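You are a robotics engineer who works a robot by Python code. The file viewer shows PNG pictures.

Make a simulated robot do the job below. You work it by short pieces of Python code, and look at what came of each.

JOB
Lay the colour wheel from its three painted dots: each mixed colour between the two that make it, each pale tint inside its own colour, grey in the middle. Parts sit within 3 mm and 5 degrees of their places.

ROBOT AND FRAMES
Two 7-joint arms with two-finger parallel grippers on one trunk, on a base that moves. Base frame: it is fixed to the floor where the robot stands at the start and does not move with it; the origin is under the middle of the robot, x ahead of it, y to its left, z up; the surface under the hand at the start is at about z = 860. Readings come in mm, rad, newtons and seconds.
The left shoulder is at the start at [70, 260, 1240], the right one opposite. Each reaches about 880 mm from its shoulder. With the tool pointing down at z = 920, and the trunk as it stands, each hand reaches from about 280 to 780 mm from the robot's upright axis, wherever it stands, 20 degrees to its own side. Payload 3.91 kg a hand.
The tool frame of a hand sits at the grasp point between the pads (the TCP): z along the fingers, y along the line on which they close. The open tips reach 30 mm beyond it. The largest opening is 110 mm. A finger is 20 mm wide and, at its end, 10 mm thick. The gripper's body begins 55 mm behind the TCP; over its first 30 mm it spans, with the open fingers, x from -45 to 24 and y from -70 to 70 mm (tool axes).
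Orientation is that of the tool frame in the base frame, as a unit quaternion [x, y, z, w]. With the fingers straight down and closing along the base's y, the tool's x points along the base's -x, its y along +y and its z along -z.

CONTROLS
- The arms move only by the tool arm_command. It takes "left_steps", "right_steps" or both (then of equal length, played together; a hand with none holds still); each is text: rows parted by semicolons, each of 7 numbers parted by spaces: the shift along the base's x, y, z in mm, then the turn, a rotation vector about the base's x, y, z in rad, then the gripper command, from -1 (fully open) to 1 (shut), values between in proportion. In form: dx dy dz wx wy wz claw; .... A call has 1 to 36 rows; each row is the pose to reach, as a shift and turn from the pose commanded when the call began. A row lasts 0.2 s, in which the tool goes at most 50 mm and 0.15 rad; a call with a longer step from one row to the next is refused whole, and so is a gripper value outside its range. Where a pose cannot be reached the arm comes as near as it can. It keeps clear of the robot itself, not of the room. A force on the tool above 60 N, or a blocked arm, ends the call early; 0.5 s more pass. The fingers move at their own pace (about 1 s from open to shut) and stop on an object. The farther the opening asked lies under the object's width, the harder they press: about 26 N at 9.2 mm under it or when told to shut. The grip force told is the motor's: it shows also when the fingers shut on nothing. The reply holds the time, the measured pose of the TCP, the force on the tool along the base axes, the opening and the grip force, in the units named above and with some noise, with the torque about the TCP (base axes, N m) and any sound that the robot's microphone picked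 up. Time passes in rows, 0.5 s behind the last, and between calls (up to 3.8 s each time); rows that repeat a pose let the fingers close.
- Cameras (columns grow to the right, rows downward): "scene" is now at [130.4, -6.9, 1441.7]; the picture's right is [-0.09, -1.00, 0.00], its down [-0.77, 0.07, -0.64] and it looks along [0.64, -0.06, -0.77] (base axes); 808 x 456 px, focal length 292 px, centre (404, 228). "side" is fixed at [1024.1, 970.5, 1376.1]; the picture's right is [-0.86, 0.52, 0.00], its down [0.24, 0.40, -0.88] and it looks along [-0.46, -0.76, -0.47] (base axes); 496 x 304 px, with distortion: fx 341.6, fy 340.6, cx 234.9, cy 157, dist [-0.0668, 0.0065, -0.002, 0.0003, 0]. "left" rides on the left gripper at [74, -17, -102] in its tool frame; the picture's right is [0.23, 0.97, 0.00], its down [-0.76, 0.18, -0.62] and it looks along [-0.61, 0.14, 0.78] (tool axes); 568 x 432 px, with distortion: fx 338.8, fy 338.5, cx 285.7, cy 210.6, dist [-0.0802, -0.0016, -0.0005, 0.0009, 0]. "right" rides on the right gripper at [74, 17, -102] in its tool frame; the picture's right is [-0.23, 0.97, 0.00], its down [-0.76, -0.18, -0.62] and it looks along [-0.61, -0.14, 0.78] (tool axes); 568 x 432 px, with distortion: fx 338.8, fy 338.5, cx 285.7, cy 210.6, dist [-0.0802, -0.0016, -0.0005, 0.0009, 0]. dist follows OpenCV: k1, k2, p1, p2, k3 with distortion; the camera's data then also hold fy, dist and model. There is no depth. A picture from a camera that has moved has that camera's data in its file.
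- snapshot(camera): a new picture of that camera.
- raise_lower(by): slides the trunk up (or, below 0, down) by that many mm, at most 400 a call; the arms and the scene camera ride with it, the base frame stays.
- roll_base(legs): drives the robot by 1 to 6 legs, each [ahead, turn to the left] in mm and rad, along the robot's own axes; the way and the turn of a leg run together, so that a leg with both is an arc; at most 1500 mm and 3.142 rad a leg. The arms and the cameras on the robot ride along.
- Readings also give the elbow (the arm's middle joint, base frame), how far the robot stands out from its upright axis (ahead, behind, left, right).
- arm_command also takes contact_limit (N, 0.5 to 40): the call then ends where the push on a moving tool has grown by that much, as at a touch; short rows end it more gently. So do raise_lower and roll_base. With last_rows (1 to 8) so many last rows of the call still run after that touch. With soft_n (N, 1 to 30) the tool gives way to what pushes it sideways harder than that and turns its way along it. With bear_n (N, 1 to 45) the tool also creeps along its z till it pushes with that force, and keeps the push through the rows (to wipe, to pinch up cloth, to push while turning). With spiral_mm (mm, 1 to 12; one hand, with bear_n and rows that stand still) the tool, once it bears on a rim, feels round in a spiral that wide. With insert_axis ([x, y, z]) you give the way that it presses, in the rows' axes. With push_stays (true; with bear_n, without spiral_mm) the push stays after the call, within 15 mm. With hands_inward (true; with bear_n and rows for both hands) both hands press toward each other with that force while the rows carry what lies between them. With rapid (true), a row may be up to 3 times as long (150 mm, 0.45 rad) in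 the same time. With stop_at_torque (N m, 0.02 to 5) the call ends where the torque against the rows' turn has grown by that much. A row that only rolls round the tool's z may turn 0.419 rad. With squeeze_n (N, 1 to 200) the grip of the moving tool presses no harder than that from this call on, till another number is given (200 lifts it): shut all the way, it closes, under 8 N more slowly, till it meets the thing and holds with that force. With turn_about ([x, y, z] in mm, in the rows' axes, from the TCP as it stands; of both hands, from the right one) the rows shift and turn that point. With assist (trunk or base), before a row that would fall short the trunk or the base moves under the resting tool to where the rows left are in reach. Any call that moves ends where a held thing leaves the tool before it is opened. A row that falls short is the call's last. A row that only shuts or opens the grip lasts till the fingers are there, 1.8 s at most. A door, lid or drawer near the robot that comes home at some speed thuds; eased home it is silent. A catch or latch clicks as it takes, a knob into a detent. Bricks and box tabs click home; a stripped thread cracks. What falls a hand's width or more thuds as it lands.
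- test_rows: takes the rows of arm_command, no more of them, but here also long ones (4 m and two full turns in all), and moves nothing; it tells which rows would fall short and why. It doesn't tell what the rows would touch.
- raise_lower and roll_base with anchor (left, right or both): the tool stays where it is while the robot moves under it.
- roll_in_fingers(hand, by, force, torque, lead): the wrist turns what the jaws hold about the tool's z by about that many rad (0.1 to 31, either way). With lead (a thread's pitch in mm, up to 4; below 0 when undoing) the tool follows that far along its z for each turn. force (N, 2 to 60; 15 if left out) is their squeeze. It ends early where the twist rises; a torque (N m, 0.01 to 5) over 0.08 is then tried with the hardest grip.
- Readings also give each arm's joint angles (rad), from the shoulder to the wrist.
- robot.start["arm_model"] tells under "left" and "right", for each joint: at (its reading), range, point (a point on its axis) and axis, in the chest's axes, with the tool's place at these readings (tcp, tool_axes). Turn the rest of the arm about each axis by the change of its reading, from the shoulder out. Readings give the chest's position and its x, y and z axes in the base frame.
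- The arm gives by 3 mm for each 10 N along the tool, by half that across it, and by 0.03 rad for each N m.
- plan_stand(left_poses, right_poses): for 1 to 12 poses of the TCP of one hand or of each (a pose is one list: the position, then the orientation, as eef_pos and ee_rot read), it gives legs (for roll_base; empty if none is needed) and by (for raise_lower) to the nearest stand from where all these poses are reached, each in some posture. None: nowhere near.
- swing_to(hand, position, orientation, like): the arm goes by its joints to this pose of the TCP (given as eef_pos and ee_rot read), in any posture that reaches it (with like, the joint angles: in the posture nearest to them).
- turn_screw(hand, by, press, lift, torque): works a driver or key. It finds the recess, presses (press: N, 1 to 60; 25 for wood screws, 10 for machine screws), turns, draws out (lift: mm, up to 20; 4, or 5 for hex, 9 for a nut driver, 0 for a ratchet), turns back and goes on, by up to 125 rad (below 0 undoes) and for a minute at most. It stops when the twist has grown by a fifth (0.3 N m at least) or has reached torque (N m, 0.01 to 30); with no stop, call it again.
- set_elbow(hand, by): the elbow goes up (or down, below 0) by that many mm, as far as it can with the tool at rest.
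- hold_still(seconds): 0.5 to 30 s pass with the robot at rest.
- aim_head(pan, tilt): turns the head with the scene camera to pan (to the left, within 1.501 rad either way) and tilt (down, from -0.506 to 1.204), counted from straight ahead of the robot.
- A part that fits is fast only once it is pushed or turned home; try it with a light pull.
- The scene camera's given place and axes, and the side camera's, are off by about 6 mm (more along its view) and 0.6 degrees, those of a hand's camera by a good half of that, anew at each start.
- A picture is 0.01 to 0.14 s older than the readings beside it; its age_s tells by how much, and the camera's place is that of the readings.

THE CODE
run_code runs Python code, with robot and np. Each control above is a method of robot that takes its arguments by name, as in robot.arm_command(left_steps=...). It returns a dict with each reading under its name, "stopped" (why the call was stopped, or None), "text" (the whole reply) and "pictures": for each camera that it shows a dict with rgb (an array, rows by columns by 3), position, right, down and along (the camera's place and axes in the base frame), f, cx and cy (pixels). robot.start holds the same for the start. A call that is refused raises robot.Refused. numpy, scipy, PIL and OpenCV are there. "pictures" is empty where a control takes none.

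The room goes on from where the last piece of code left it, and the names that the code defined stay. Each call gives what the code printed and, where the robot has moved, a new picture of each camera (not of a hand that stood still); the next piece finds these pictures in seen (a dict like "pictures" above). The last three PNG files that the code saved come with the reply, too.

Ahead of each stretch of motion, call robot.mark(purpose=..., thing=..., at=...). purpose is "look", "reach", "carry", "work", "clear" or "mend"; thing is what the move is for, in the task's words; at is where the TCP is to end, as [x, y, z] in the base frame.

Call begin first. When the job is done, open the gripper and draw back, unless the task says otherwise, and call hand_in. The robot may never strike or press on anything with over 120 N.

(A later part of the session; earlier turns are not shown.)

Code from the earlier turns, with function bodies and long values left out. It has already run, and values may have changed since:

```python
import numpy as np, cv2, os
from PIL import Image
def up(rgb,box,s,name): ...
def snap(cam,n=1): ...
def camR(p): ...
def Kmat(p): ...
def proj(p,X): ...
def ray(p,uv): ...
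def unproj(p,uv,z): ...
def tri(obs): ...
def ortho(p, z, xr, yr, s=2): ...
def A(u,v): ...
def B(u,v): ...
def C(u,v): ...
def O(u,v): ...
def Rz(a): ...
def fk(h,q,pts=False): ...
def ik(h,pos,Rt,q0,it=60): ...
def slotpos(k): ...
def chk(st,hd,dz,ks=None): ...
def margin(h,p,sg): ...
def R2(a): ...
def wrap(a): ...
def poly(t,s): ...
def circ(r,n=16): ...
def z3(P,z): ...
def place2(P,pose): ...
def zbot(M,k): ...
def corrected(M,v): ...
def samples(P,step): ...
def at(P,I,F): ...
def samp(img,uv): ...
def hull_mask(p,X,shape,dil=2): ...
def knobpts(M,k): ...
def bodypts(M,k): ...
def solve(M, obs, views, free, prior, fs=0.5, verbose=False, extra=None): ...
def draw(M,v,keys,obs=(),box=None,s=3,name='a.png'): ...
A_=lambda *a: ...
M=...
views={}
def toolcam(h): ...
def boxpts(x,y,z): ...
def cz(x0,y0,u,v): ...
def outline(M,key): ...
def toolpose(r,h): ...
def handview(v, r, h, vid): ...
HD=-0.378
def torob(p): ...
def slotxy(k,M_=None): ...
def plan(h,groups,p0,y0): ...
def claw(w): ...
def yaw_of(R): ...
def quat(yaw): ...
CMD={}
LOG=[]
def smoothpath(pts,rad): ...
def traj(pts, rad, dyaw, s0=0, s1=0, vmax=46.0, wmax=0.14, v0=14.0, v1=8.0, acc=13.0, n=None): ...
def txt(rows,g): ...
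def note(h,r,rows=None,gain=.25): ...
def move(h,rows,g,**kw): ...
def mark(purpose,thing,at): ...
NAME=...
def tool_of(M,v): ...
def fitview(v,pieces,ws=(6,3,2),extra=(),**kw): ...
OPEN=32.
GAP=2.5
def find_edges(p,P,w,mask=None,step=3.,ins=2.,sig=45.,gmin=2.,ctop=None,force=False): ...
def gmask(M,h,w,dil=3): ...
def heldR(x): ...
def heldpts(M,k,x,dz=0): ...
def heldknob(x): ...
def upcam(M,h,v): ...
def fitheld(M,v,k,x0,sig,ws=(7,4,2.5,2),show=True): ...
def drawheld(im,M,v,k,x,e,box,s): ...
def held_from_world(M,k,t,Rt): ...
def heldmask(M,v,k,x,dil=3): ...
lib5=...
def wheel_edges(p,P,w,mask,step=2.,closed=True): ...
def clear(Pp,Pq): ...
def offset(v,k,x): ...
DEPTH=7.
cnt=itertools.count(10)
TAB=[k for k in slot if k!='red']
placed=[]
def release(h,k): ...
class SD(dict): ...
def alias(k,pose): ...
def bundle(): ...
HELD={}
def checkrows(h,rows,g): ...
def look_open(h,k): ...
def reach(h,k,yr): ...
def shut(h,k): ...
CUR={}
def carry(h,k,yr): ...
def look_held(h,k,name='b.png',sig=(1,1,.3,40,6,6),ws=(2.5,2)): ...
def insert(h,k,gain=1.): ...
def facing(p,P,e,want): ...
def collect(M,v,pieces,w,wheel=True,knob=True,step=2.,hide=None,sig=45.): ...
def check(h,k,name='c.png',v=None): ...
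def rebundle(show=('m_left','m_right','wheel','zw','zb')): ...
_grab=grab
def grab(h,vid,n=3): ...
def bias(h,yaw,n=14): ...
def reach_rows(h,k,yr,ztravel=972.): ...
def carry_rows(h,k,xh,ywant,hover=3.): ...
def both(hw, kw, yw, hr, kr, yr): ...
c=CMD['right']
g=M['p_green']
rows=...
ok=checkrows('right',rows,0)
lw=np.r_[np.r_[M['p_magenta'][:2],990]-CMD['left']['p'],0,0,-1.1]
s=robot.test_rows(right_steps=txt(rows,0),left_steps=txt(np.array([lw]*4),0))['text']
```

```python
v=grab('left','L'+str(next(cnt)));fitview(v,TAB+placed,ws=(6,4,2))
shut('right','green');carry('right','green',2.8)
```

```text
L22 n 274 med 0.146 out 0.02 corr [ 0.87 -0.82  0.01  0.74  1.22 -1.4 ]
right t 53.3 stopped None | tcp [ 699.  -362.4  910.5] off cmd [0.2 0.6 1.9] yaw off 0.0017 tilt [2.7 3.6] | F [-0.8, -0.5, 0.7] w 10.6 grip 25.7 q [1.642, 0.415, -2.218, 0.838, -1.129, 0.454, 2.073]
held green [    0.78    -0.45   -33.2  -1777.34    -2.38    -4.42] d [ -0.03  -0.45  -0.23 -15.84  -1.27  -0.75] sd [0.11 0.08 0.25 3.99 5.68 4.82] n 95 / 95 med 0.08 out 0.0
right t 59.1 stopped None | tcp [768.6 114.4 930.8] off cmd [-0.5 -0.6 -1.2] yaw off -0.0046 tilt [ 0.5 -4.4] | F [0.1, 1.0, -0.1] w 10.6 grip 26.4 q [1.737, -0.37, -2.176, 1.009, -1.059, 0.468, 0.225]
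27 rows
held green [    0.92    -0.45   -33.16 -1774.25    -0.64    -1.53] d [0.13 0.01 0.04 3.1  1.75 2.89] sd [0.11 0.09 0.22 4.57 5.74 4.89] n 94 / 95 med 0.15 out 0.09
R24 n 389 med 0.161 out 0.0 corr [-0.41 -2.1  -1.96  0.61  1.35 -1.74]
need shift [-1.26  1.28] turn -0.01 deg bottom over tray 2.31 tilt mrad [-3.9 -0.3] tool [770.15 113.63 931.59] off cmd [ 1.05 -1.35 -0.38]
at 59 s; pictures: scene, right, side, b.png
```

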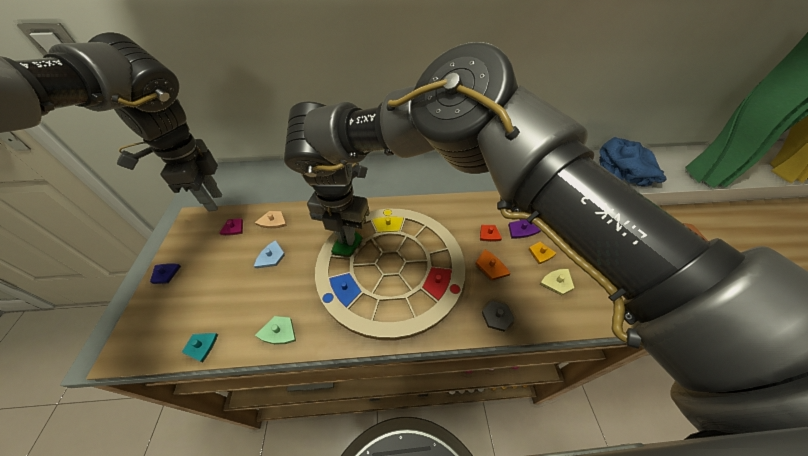

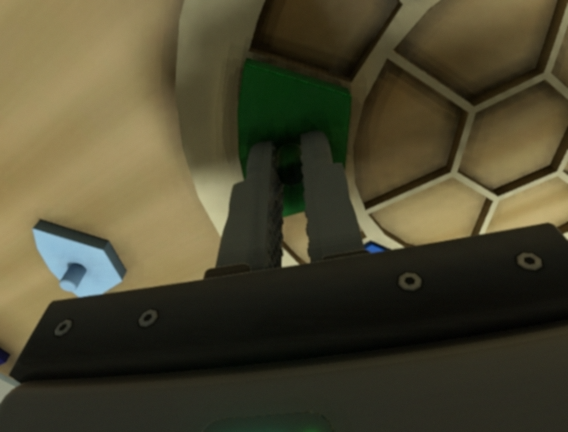

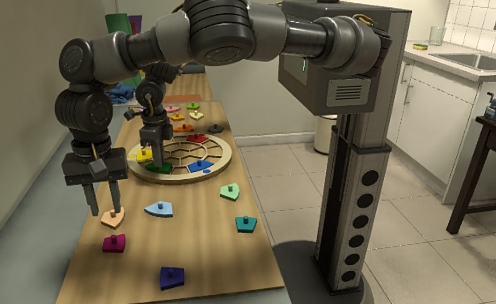

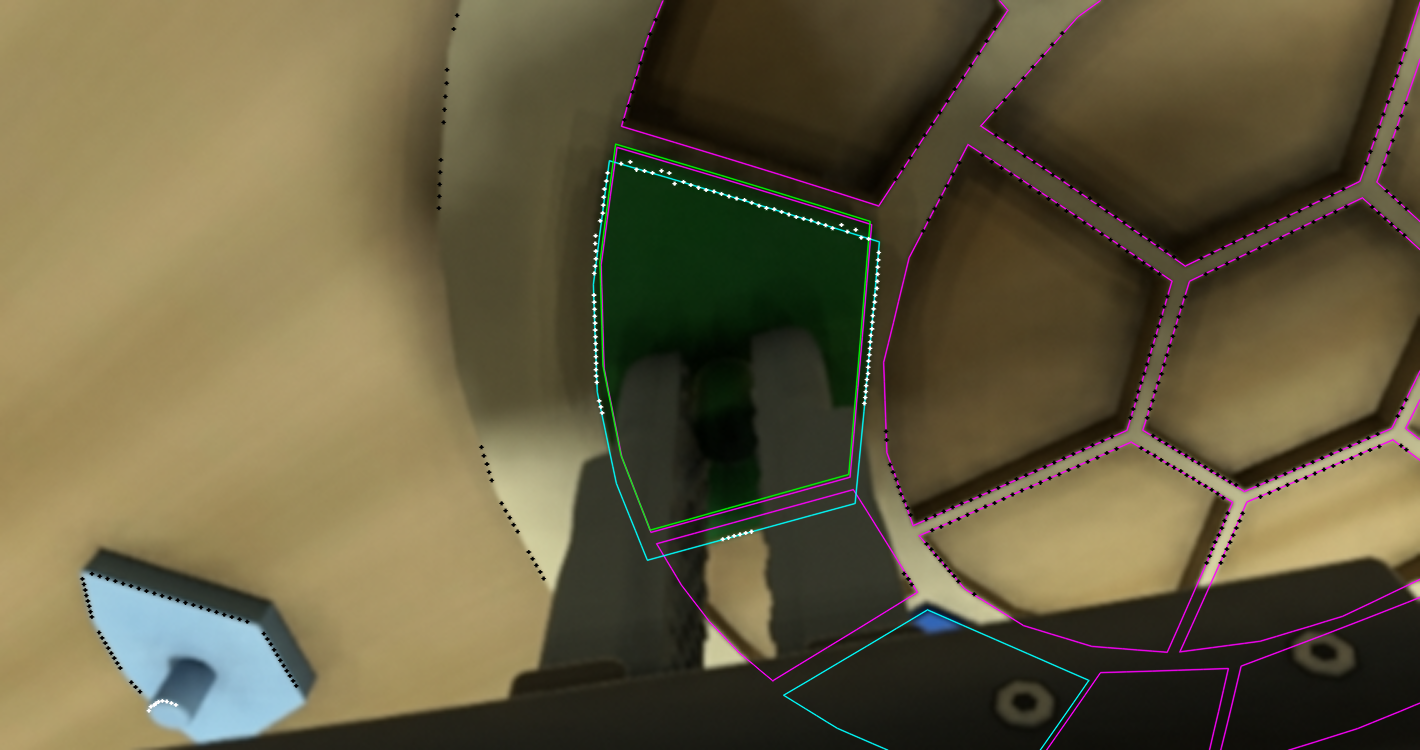

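```python
exec(lib5.split('def collect')[0].replace('(cr>.55)','(cr>.45)'))
look_held('right','green')
if insert('right','green'): release('right','green')
```

```text
held green [    0.9     -0.45   -33.16 -1774.67    -0.64    -1.89] d [0.11 0.   0.04 2.67 1.74 2.53] sd [0.11 0.08 0.22 4.41 5.72 4.86] n 95 / 95 med 0.16 out 0.06
R25 n 415 med 0.162 out 0.0 corr [-0.38 -2.14 -1.95  0.41  1.26 -1.74]
need shift [-1.26  1.3 ] turn 0.02 deg bottom over tray 2.30 tilt mrad [-3.6 -0.8] tool [770.14 113.61 931.58] off cmd [ 1.04 -1.37 -0.4 ]
right t 60.8 stopped None | tcp [767.1 117.3 922.9] off cmd [-0.7  1.   0.5] yaw off -0.0050 tilt [ 0.5 -4.4] | F [-0.1, -1.3, 1.0] w 10.6 grip 25.8 q [1.719, -0.377, -2.183, 1.0, -1.054, 0.459, 0.227]
held green [    0.87    -0.45   -33.33 -1774.42    -3.53    -2.5 ] d [-0.03 -0.   -0.17  0.25 -2.89 -0.61] sd [ 0.13  0.1   0.26  4.9  10.72  7.29] n 91 / 95 med 0.15 out 0.13
R26 n 368 med 0.172 out 0.0 corr [-0.32 -1.82 -0.82  0.57  1.45 -0.19]
need shift [ 0.22 -1.  ] turn 0.03 deg bottom over tray -6.86 tilt mrad [-3.6 -3.9] tool [768.67 115.88 922.58] off cmd [ 0.84 -0.39  0.21]
right t 62.6 stopped None | tcp [767.6 116.3 953.9] off cmd [-0.2  0.  -0.5] yaw off -0.0050 tilt [ 0.5 -4.4] | F [0.5, 0.1, 0.6] w 31.6 grip 0.0 q [1.78, -0.363, -2.143, 1.033, -1.087, 0.485, 0.229]
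R27 n 611 med 0.182 out 0.02 corr [-0.54 -1.38 -1.23  0.09  1.86 -0.63]
R27 n 631 med 0.172 out 0.01 corr [-0.54 -1.38 -1.24  0.04  1.87 -0.68]
PLACED green off [0.24 0.45] deg 0.31 depth 6.70 n [35]
at 63 s; pictures: scene, right, side, b.png, c.png
```

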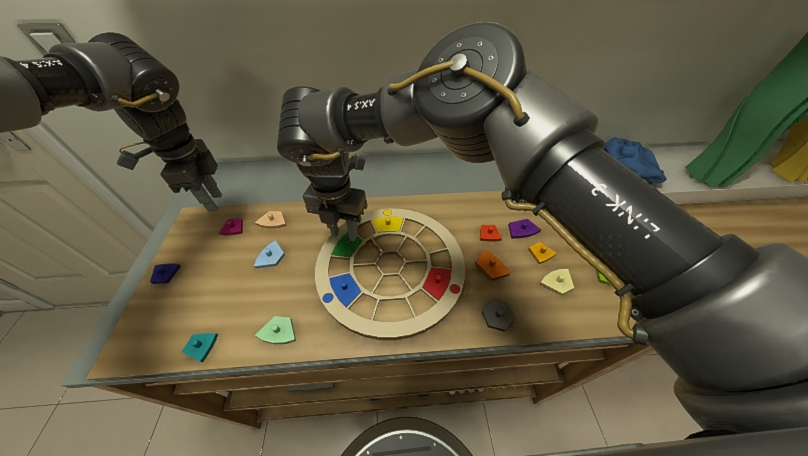

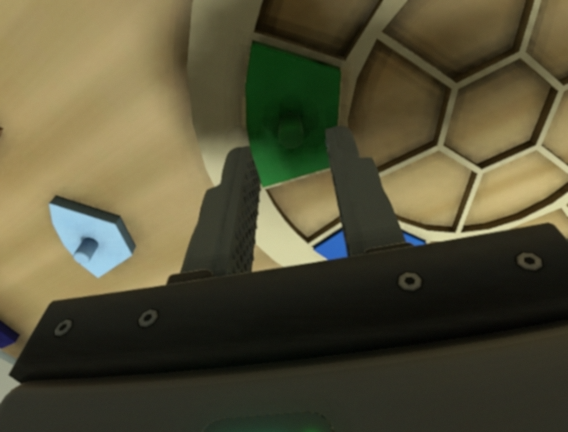

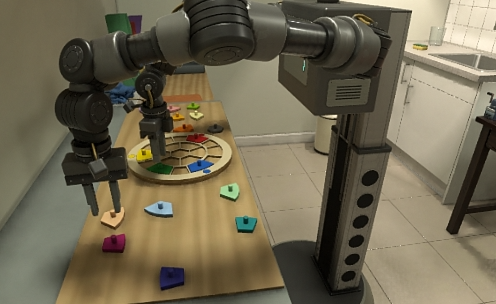

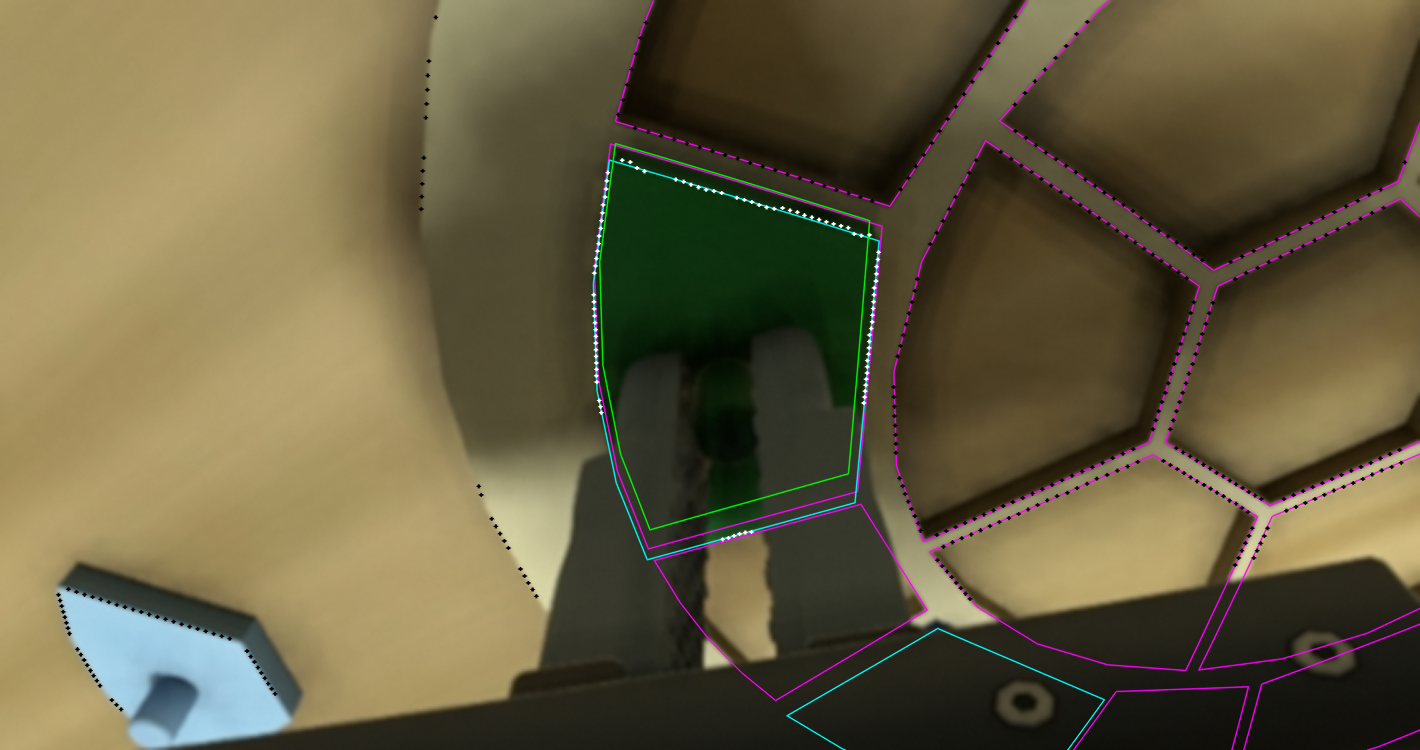

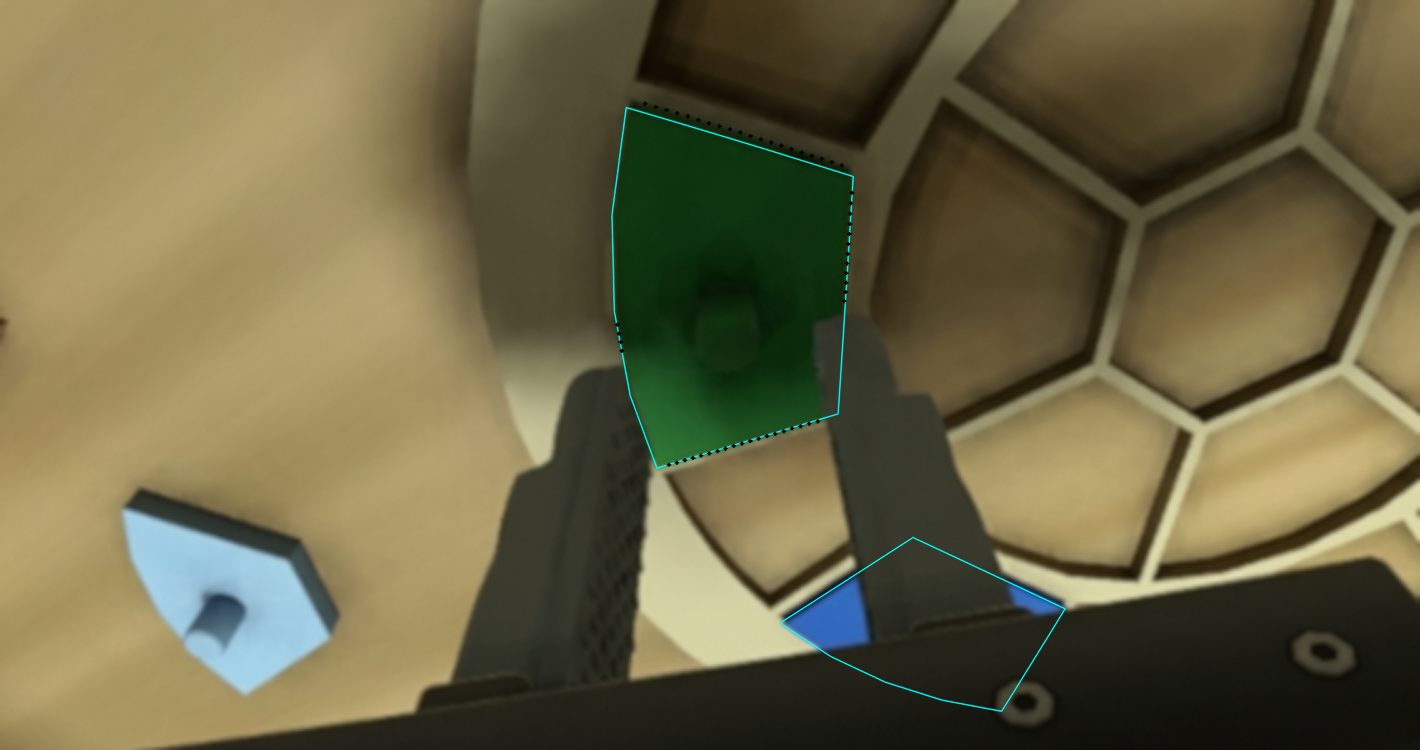

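```python
rebundle()
reach('right','orange',1.6);shut('right','orange');carry('right','orange',1.6)
```

```text
m_left [-0.32 -1.06 -0.6  -3.06  2.05 -1.6 ] [0.14 0.13 0.23 0.55 0.64 0.66]
m_right [-2.78  1.48  2.77 -0.08  2.3  -0.32] [0.16 0.17 0.22 0.84 0.83 0.78]
wheel [679.25  47.28  -0.39] [0.2 0.2 0. ]
zw [886.37] [0.27]
zb [866.34] [0.27]
sW [-24.77  26.18  17.19  39.77  23.23] [0.11 0.06 0.12 0.06 0.11]
sN [-24.08  16.93  18.86  26.07  21.38] [0.16 0.08 0.2  0.09 0.18]
sI [-27.57  15.82  13.08  39.29  23.21] [0.21 0.07 0.21 0.08 0.21]
sH [27.39] [0.05]
qW [ 87.26  26.61 130.09  40.45 136.28] [0.08 0.04 0.13 0.05 0.13]
qN [ 89.7   17.37 133.55  26.68 136.27] [0.08 0.03 0.12 0.04 0.12]
qI [31.13 16.   72.43 39.86 82.78] [0.03 0.03 0.07 0.04 0.08]
qH [27.72] [0.03]
rim [164.82] [0.14]
dot [151.    11.41] [0.16 0.07]
knob [ 4.8  15.26] [0.05 0.12]
left [  75.7   -17.18 -100.81]
right [  72.42   14.04 -100.26]
finger res [array([ 0.04,  0.26, -0.49, -0.59,  0.35, -0.  ,  0.42,  0.13]), array([ 0.61,  0.12, -0.1 , -0.28,  0.7 , -0.07,  0.14,  1.03])]
right t 65.6 stopped None | tcp [ 577.  -156.5  908.9] off cmd [-0.5 -0.1  0. ] yaw off 0.0006 tilt [-0.5 -2.8] | F [0.1, 0.2, 1.3] w 31.6 grip 0.1 q [1.705, 0.557, -2.046, 1.958, -1.155, -0.044, 1.339]
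14 rows
R28 n 199 med 0.191 out 0.06 corr [-0.64 -1.44 -0.83  0.11 -3.5  -1.69]
R28 n 226 med 0.164 out 0.06 corr [-1.3  -1.58 -0.96 -0.05 -0.25 -1.91]
piece in tool [    0.64     0.79   -32.26 -2655.75     3.12     0.42] off cmd [ 0.25 -1.59 -0.25]
right t 66.4 stopped None | tcp [ 576.7 -156.9  909.5] off cmd [-0.8 -0.5  0.6] yaw off 0.0006 tilt [-1.6 -1.1] | F [-0.1, 0.4, 2.9] w 10.5 grip 26.0 q [1.705, 0.557, -2.046, 1.962, -1.155, -0.044, 1.34]
held orange [    0.42    -0.32   -32.13 -2658.36     2.78    -1.16] d [-0.22 -0.32  0.14 -2.61 -0.34 -1.58] sd [0.11 0.07 0.24 3.07 4.68 5.23] n 118 / 118 med 0.13 out 0.01
right t 68.9 stopped None | tcp [693.9 -62.2 932.1] off cmd [0.4 1.7 0.5] yaw off 0.0041 tilt [-0.5 -2.8] | F [0.2, -0.3, -0.9] w 10.5 grip 26.1 q [1.742, 0.176, -2.037, 1.555, -1.138, 0.173, 1.351]
10 rows
held orange [    0.16    -0.41   -32.1  -2658.1      3.97    -3.45] d [-0.26 -0.08  0.03  0.26  1.19 -2.29] sd [0.13 0.07 0.22 3.43 4.8  5.3 ] n 107 / 118 med 0.31 out 0.14
R30 n 388 med 0.201 out 0.01 corr [-0.9  -1.73 -0.9   0.05 -0.89 -1.06]
need shift [ 0.04 -0.08] turn -0.21 deg bottom over tray 2.91 tilt mrad [ 0.3 -3.9] tool [693.4  -64.24 931.37] off cmd [-0.14 -0.36 -0.18]
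at 69 s; pictures: scene, right, side, a.png, b.png
```

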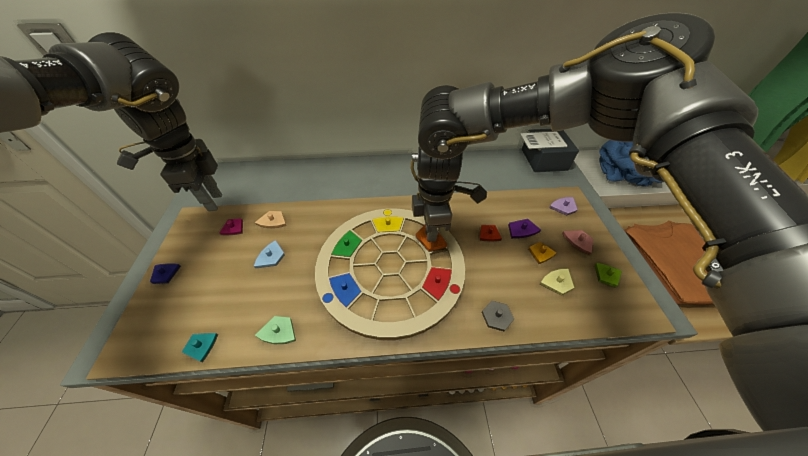

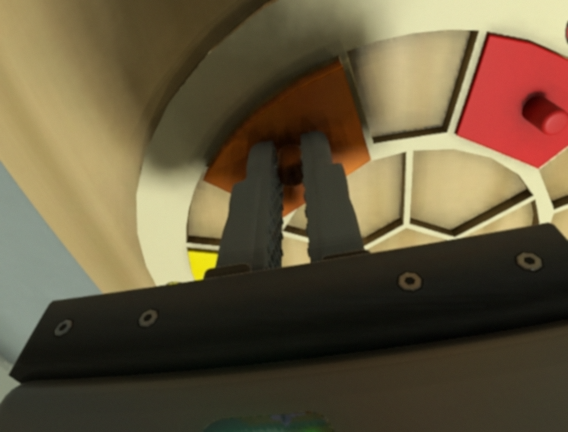

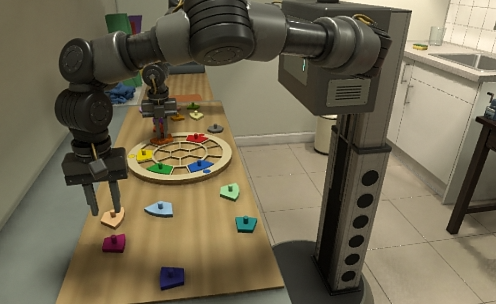

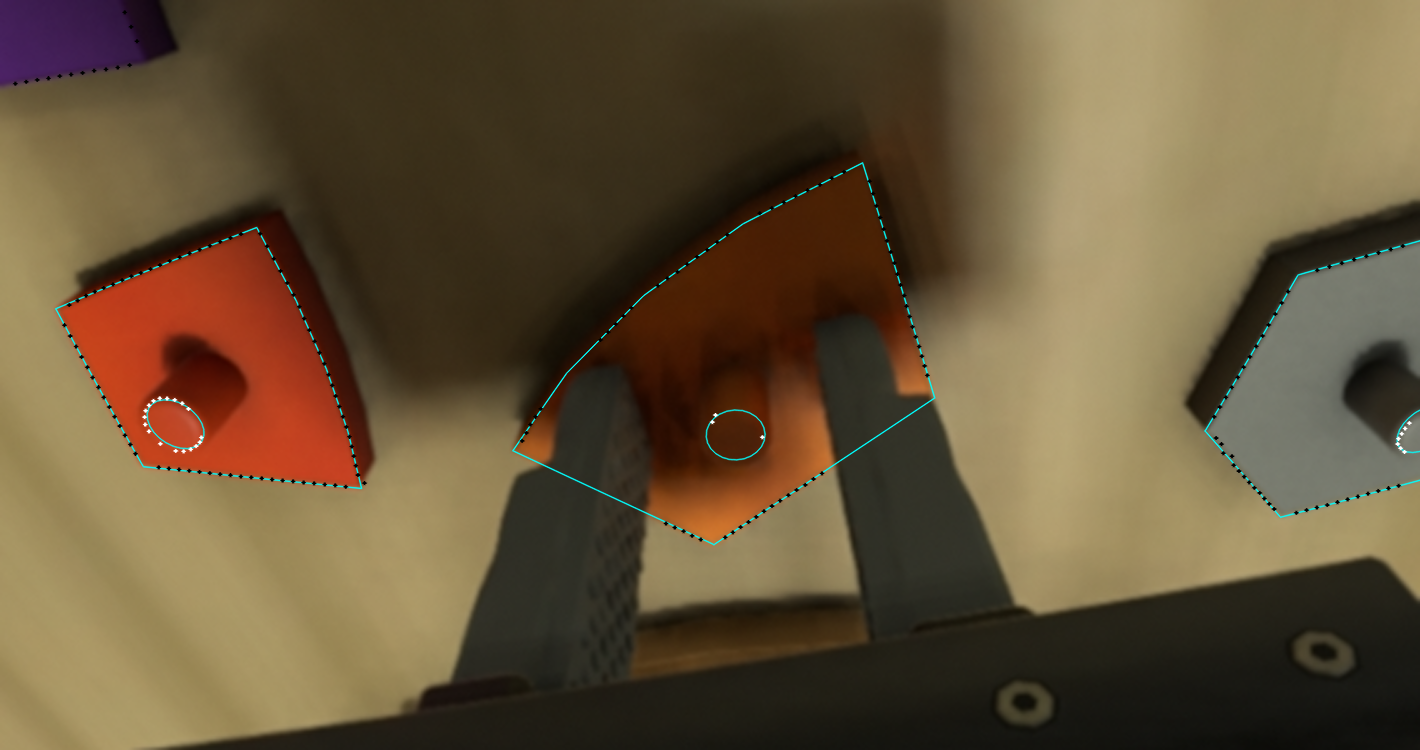

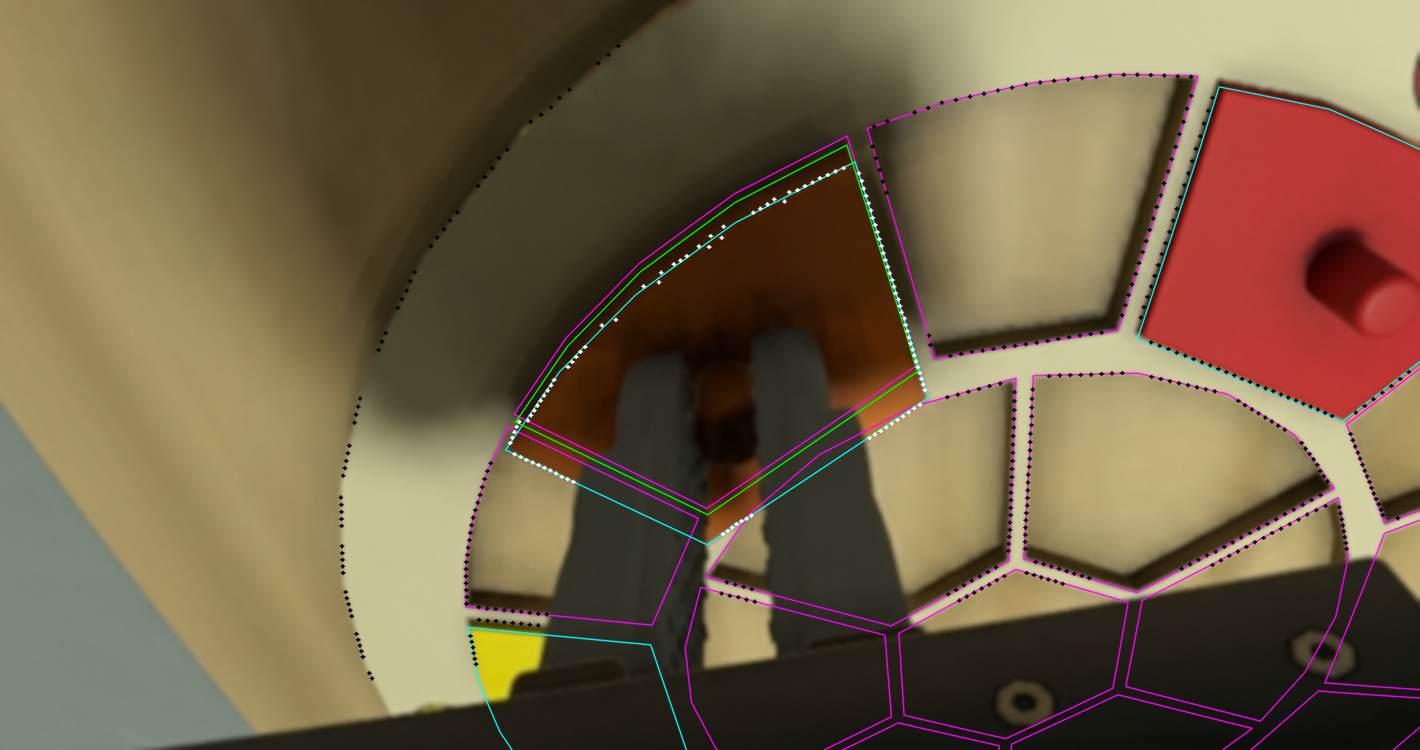

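```python
def grab(h,vid,n=6):
    v=_grab(h,vid,n);v['cmd']=(CMD[h]['p'].copy(),CMD[h]['y']);return v
def finish(h,k):
    d,dy,hz=CUR['off'];assert np.linalg.norm(d)<3.5 and abs(dy)<.05 and .3<hz<6
    assert insert(h,k,.85),'not in'
    release(h,k)
def fetch(h,k,y0,y1):
    reach(h,k,y0);shut(h,k);carry(h,k,y1)
finish('right','orange');fetch('right','purple',1.5,1.32)
```

```text
right t 70.4 stopped stopped in row 5 (right hand): the force on the tool changed by as much as was asked; the commanded pose now lies on the row's line, as far along as the tool got | tcp [693.2 -63.3 929.3] off cmd [-0.4  0.7  8. ] yaw off -0.0022 tilt [-1.6 -1.1] | F [0.5, 0.0, -0.2] w 10.5 grip 25.9 q [1.735, 0.175, -2.037, 1.55, -1.138, 0.169, 1.354]
['time: 70.4', 'left_eef_pos: [962.4, 352.3, 990.6]', 'left_ee_rot: [0.806, 0.591, 0.0, 0.0]']
held orange [    0.18    -0.53   -32.12 -2651.74    11.66    -6.21] d [ 0.02 -0.12 -0.02  6.37  7.69 -2.76] sd [0.14 0.08 0.29 4.08 6.89 8.72] n 111 / 118 med 0.27 out 0.07
R31 n 378 med 0.189 out 0.01 corr [-0.38 -1.3  -0.13 -0.51 -0.31 -0.58]
need shift [-0.32 -0.23] turn -0.07 deg bottom over tray 0.05 tilt mrad [ 6.7 -8.8] tool [693.71 -64.1  928.53] off cmd [ 0.51 -0.8  -0.77]
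Traceback (most recent call last):
  File "code42", line 10, in <module>
    finish('right','orange');fetch('right','purple',1.5,1.32)
    ~~~~~~^^^^^^^^^^^^^^^^^^
  File "code42", line 6, in finish
    assert insert(h,k,.85),'not in'
           ~~~~~~^^^^^^^^^
AssertionError: not in
at 70 s; pictures: scene, side, b.png
```

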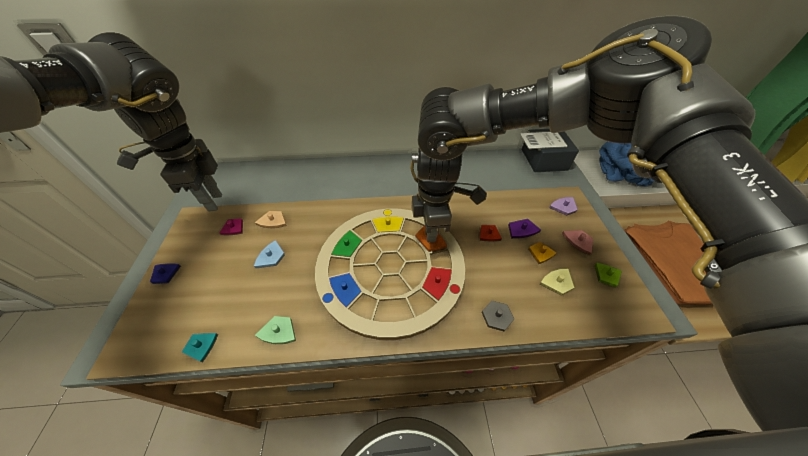

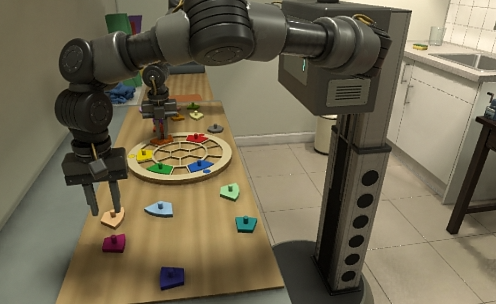

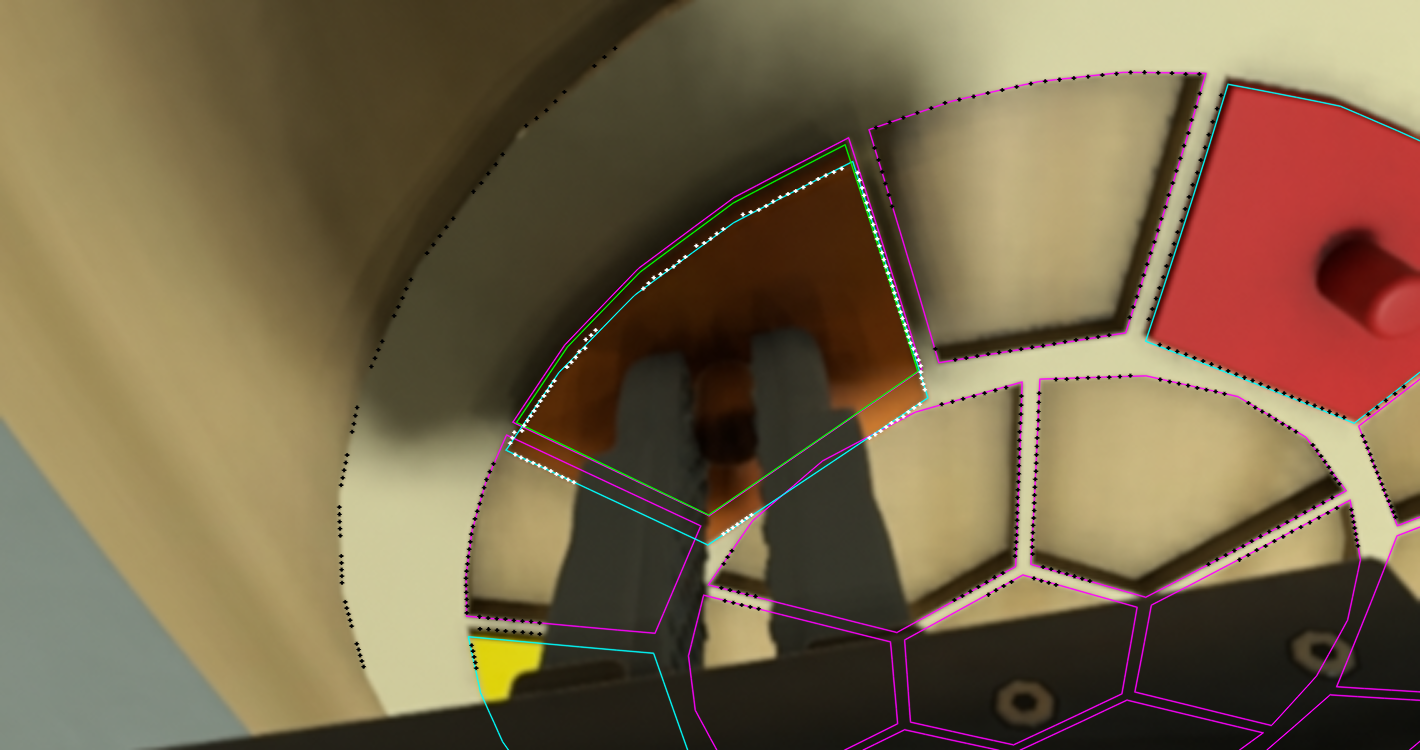

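```python
v=snap('right',20);v=handview(v,CMD['right']['r'],'right','tmp');M['v_tmp']=M['v_R31'].copy()
def bright(v,g=.5):
    w=dict(v);w['rgb']=np.clip(255*(np.maximum(v['rgbf'],0)/200)**g,0,255).astype(np.uint8);return w
box=A_(190,40,390,230).astype(int)
draw(M,bright(v),[],(),s=7,box=tuple(box),name='a.png')
x,e=fitheld(M,v,'orange',CUR['right'],(.7,.7,.4,40,12,12),ws=(1.5,1.5));offset(v,'orange',x)
im=draw(M,bright(v),[('pocket','orange')],(),s=7,box=tuple(box),name=None);drawheld(im,M,v,'orange',x,e,box,7);Image.fromarray(im).save('b.png')
print(CMD['right']['r']['text'])
```

```text
held orange [    0.2     -0.53   -32.11 -2650.71    14.75    -7.64] d [ 0.02  0.    0.01  1.03  3.09 -1.43] sd [0.14 0.08 0.28 4.07 6.73 8.83] n 108 / 118 med 0.23 out 0.03
need shift [-0.31 -0.27] turn -0.13 deg bottom over tray 0.05 tilt mrad [  9.1 -11.2] tool [693.71 -64.1  928.53] off cmd [ 0.51 -0.8  -0.77]
time: 70.4
left_eef_pos: [962.4, 352.3, 990.6]
left_ee_rot: [0.806, 0.591, 0.0, 0.0]
left_contact_force: [0.2, -0.2, 0.8]
left_ft_torque: [0.02, 0.0, -0.02]
left_gripper_width: 32.4
left_grip_force: 0.0
left_joint angles: [1.85, 0.489, -2.262, 1.082, -1.182, 0.473, 0.67]
left_elbow: [756.0, 471.4, 1313.4]
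right_eef_pos: [693.2, -63.3, 929.3]
right_ee_rot: [-0.57, 0.822, -0.001, 0.0]
right_contact_force: [0.5, 0.0, -0.2]
right_ft_torque: [0.0, 0.0, -0.06]
right_gripper_width: 10.5
right_grip_force: 25.9
right_joint angles: [1.735, 0.175, -2.037, 1.55, -1.138, 0.169, 1.354]
right_elbow: [530.7, -206.9, 1282.9]
right joints allow a turn about the tool's z of: [1.745, -4.538]
trunk travel left (down, up): [-748.0, 192.0]
robot x, y, heading: [225.4, 235.6, -0.38]
stands out: [700.0, 284.0, 499.0, 372.0]
chest position: [225.0, 233.6, 1237.7]
chest axes: [[0.9304, -0.3666, -0.0001], [0.3666, 0.9304, -0.0002], [0.0001, 0.0001, 1.0]]
head pan, tilt: [-0.087, 0.878]
stopped in row 5 (right hand): the force on the tool changed by as much as was asked; the commanded pose now lies on the row's line, as far along as the tool got
at 70 s; pictures: a.png, b.png
```

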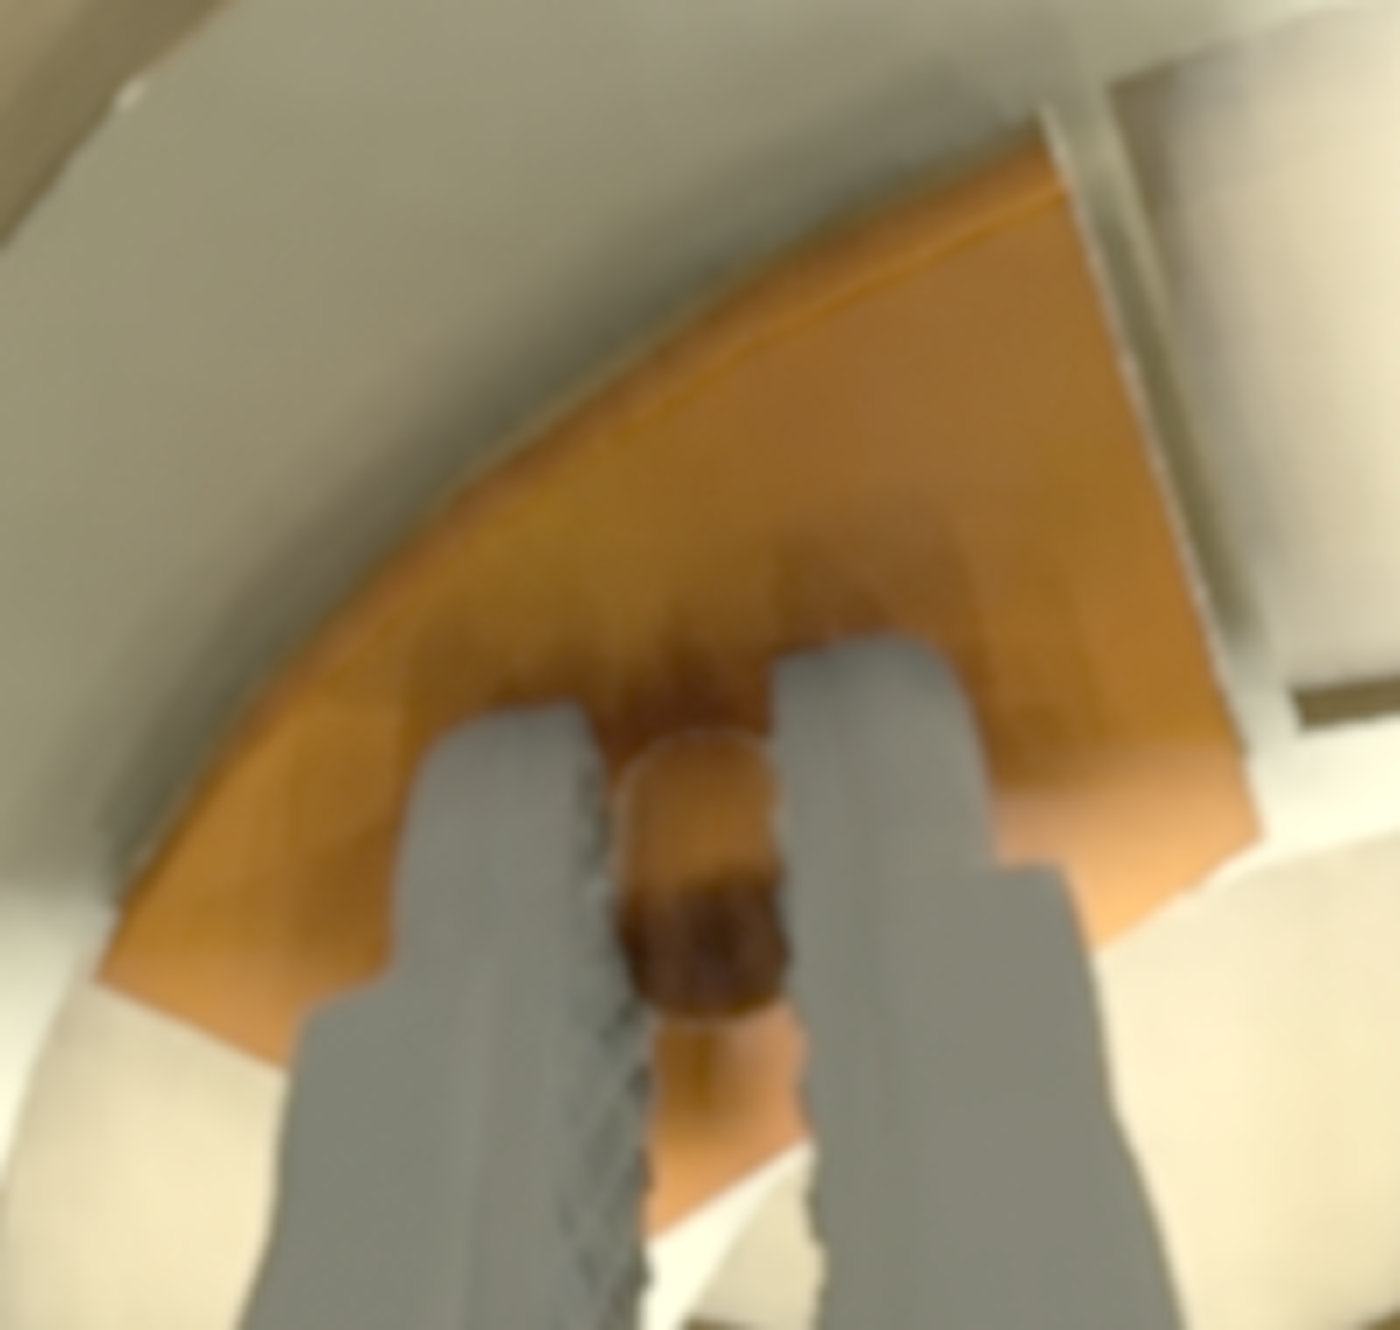

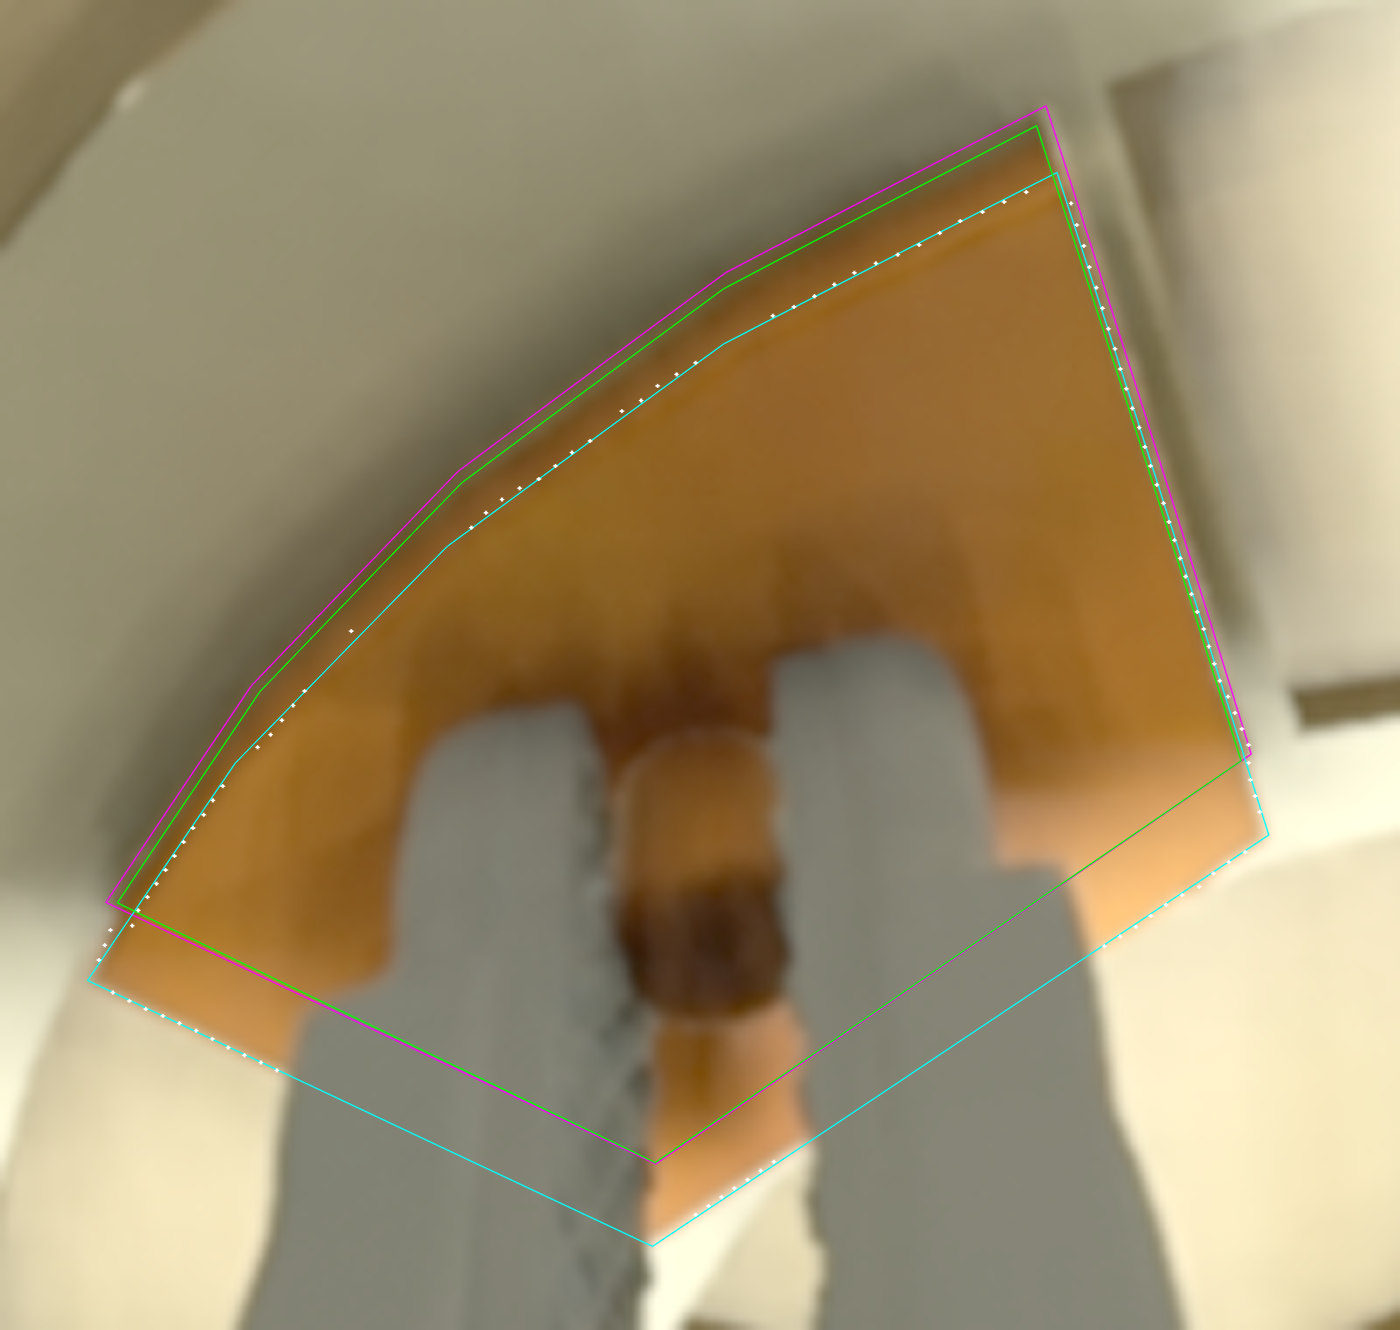

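```python
def fixcmd(h):
    c=CMD[h];L=[l_ for l_ in LOG if l_[0]==h][-1];c['p'][:2]=L[1][:2];c['y']=L[2];c['p'][2]=tool_of(M,CUR['v'])[0][2]-bias(h,c['y'])[2];CUR['v']['skip']=True
def nudge(h,k,d,dy=0):
    hz=CUR['off'][2];d=np.asarray(d,float)
    rows=np.array([np.r_[d,-z,0,0,dy] for z in[0]+list(np.linspace(hz+.6,hz+DEPTH+.3,5))])
    mark('carry',NAME[k],CMD[h]['p']+rows[-1][:3]);r=move(h,rows,1,contact_limit=4)
    o=look_held(h,k,sig=(.7,.7,.4,40,12,12),ws=(1.5,1.5))
    if r['stopped']: fixcmd(h)
    return o[2]<-5
fixcmd('right')
if nudge('right','orange',[-.38,-.5]): release('right','orange')
```

```text
right t 72.4 stopped stopped in row 6 (right hand): the force on the tool changed by as much as was asked; the commanded pose now lies on the row's line, as far along as the tool got | tcp [692.7 -64.5 922.9] off cmd [-0.5 -0.   1.6] yaw off -0.0022 tilt [-1.1  1.6] | F [-0.9, 0.9, 1.2] w 10.5 grip 25.8 q [1.723, 0.176, -2.04, 1.545, -1.131, 0.159, 1.351]
held orange [    0.57    -0.32   -32.33 -2657.47     3.77     4.45] d [ 0.41  0.08 -0.23  0.64 -0.21  7.89] sd [0.13 0.08 0.28 4.   6.5  8.32] n 118 / 118 med 0.19 out 0.08
R32 n 339 med 0.199 out 0.01 corr [-1.12 -1.78 -0.23 -1.03 -1.27 -1.76]
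need shift [0.49 0.58] turn 0.23 deg bottom over tray -6.77 tilt mrad [3.5 4. ] tool [692.93 -65.23 921.93] off cmd [ 0.23 -0.73 -0.97]
right t 73.9 stopped None | tcp [692.4 -64.3 954. ] off cmd [-0.8  0.2 -0.1] yaw off -0.0022 tilt [-1.1  1.6] | F [0.9, -0.3, 0.9] w 31.5 grip 0.1 q [1.775, 0.188, -2.007, 1.576, -1.173, 0.199, 1.365]
R33 n 592 med 0.194 out 0.01 corr [ 0.3  -1.26 -0.98 -0.96 -1.16 -2.47]
R33 n 596 med 0.181 out 0.01 corr [ 0.28 -1.29 -0.95 -0.95 -1.02 -2.18]
PLACED orange off [-0.09  0.04] deg -0.07 depth 7.70 n [21]
at 74 s; pictures: scene, right, side, b.png, c.png
```

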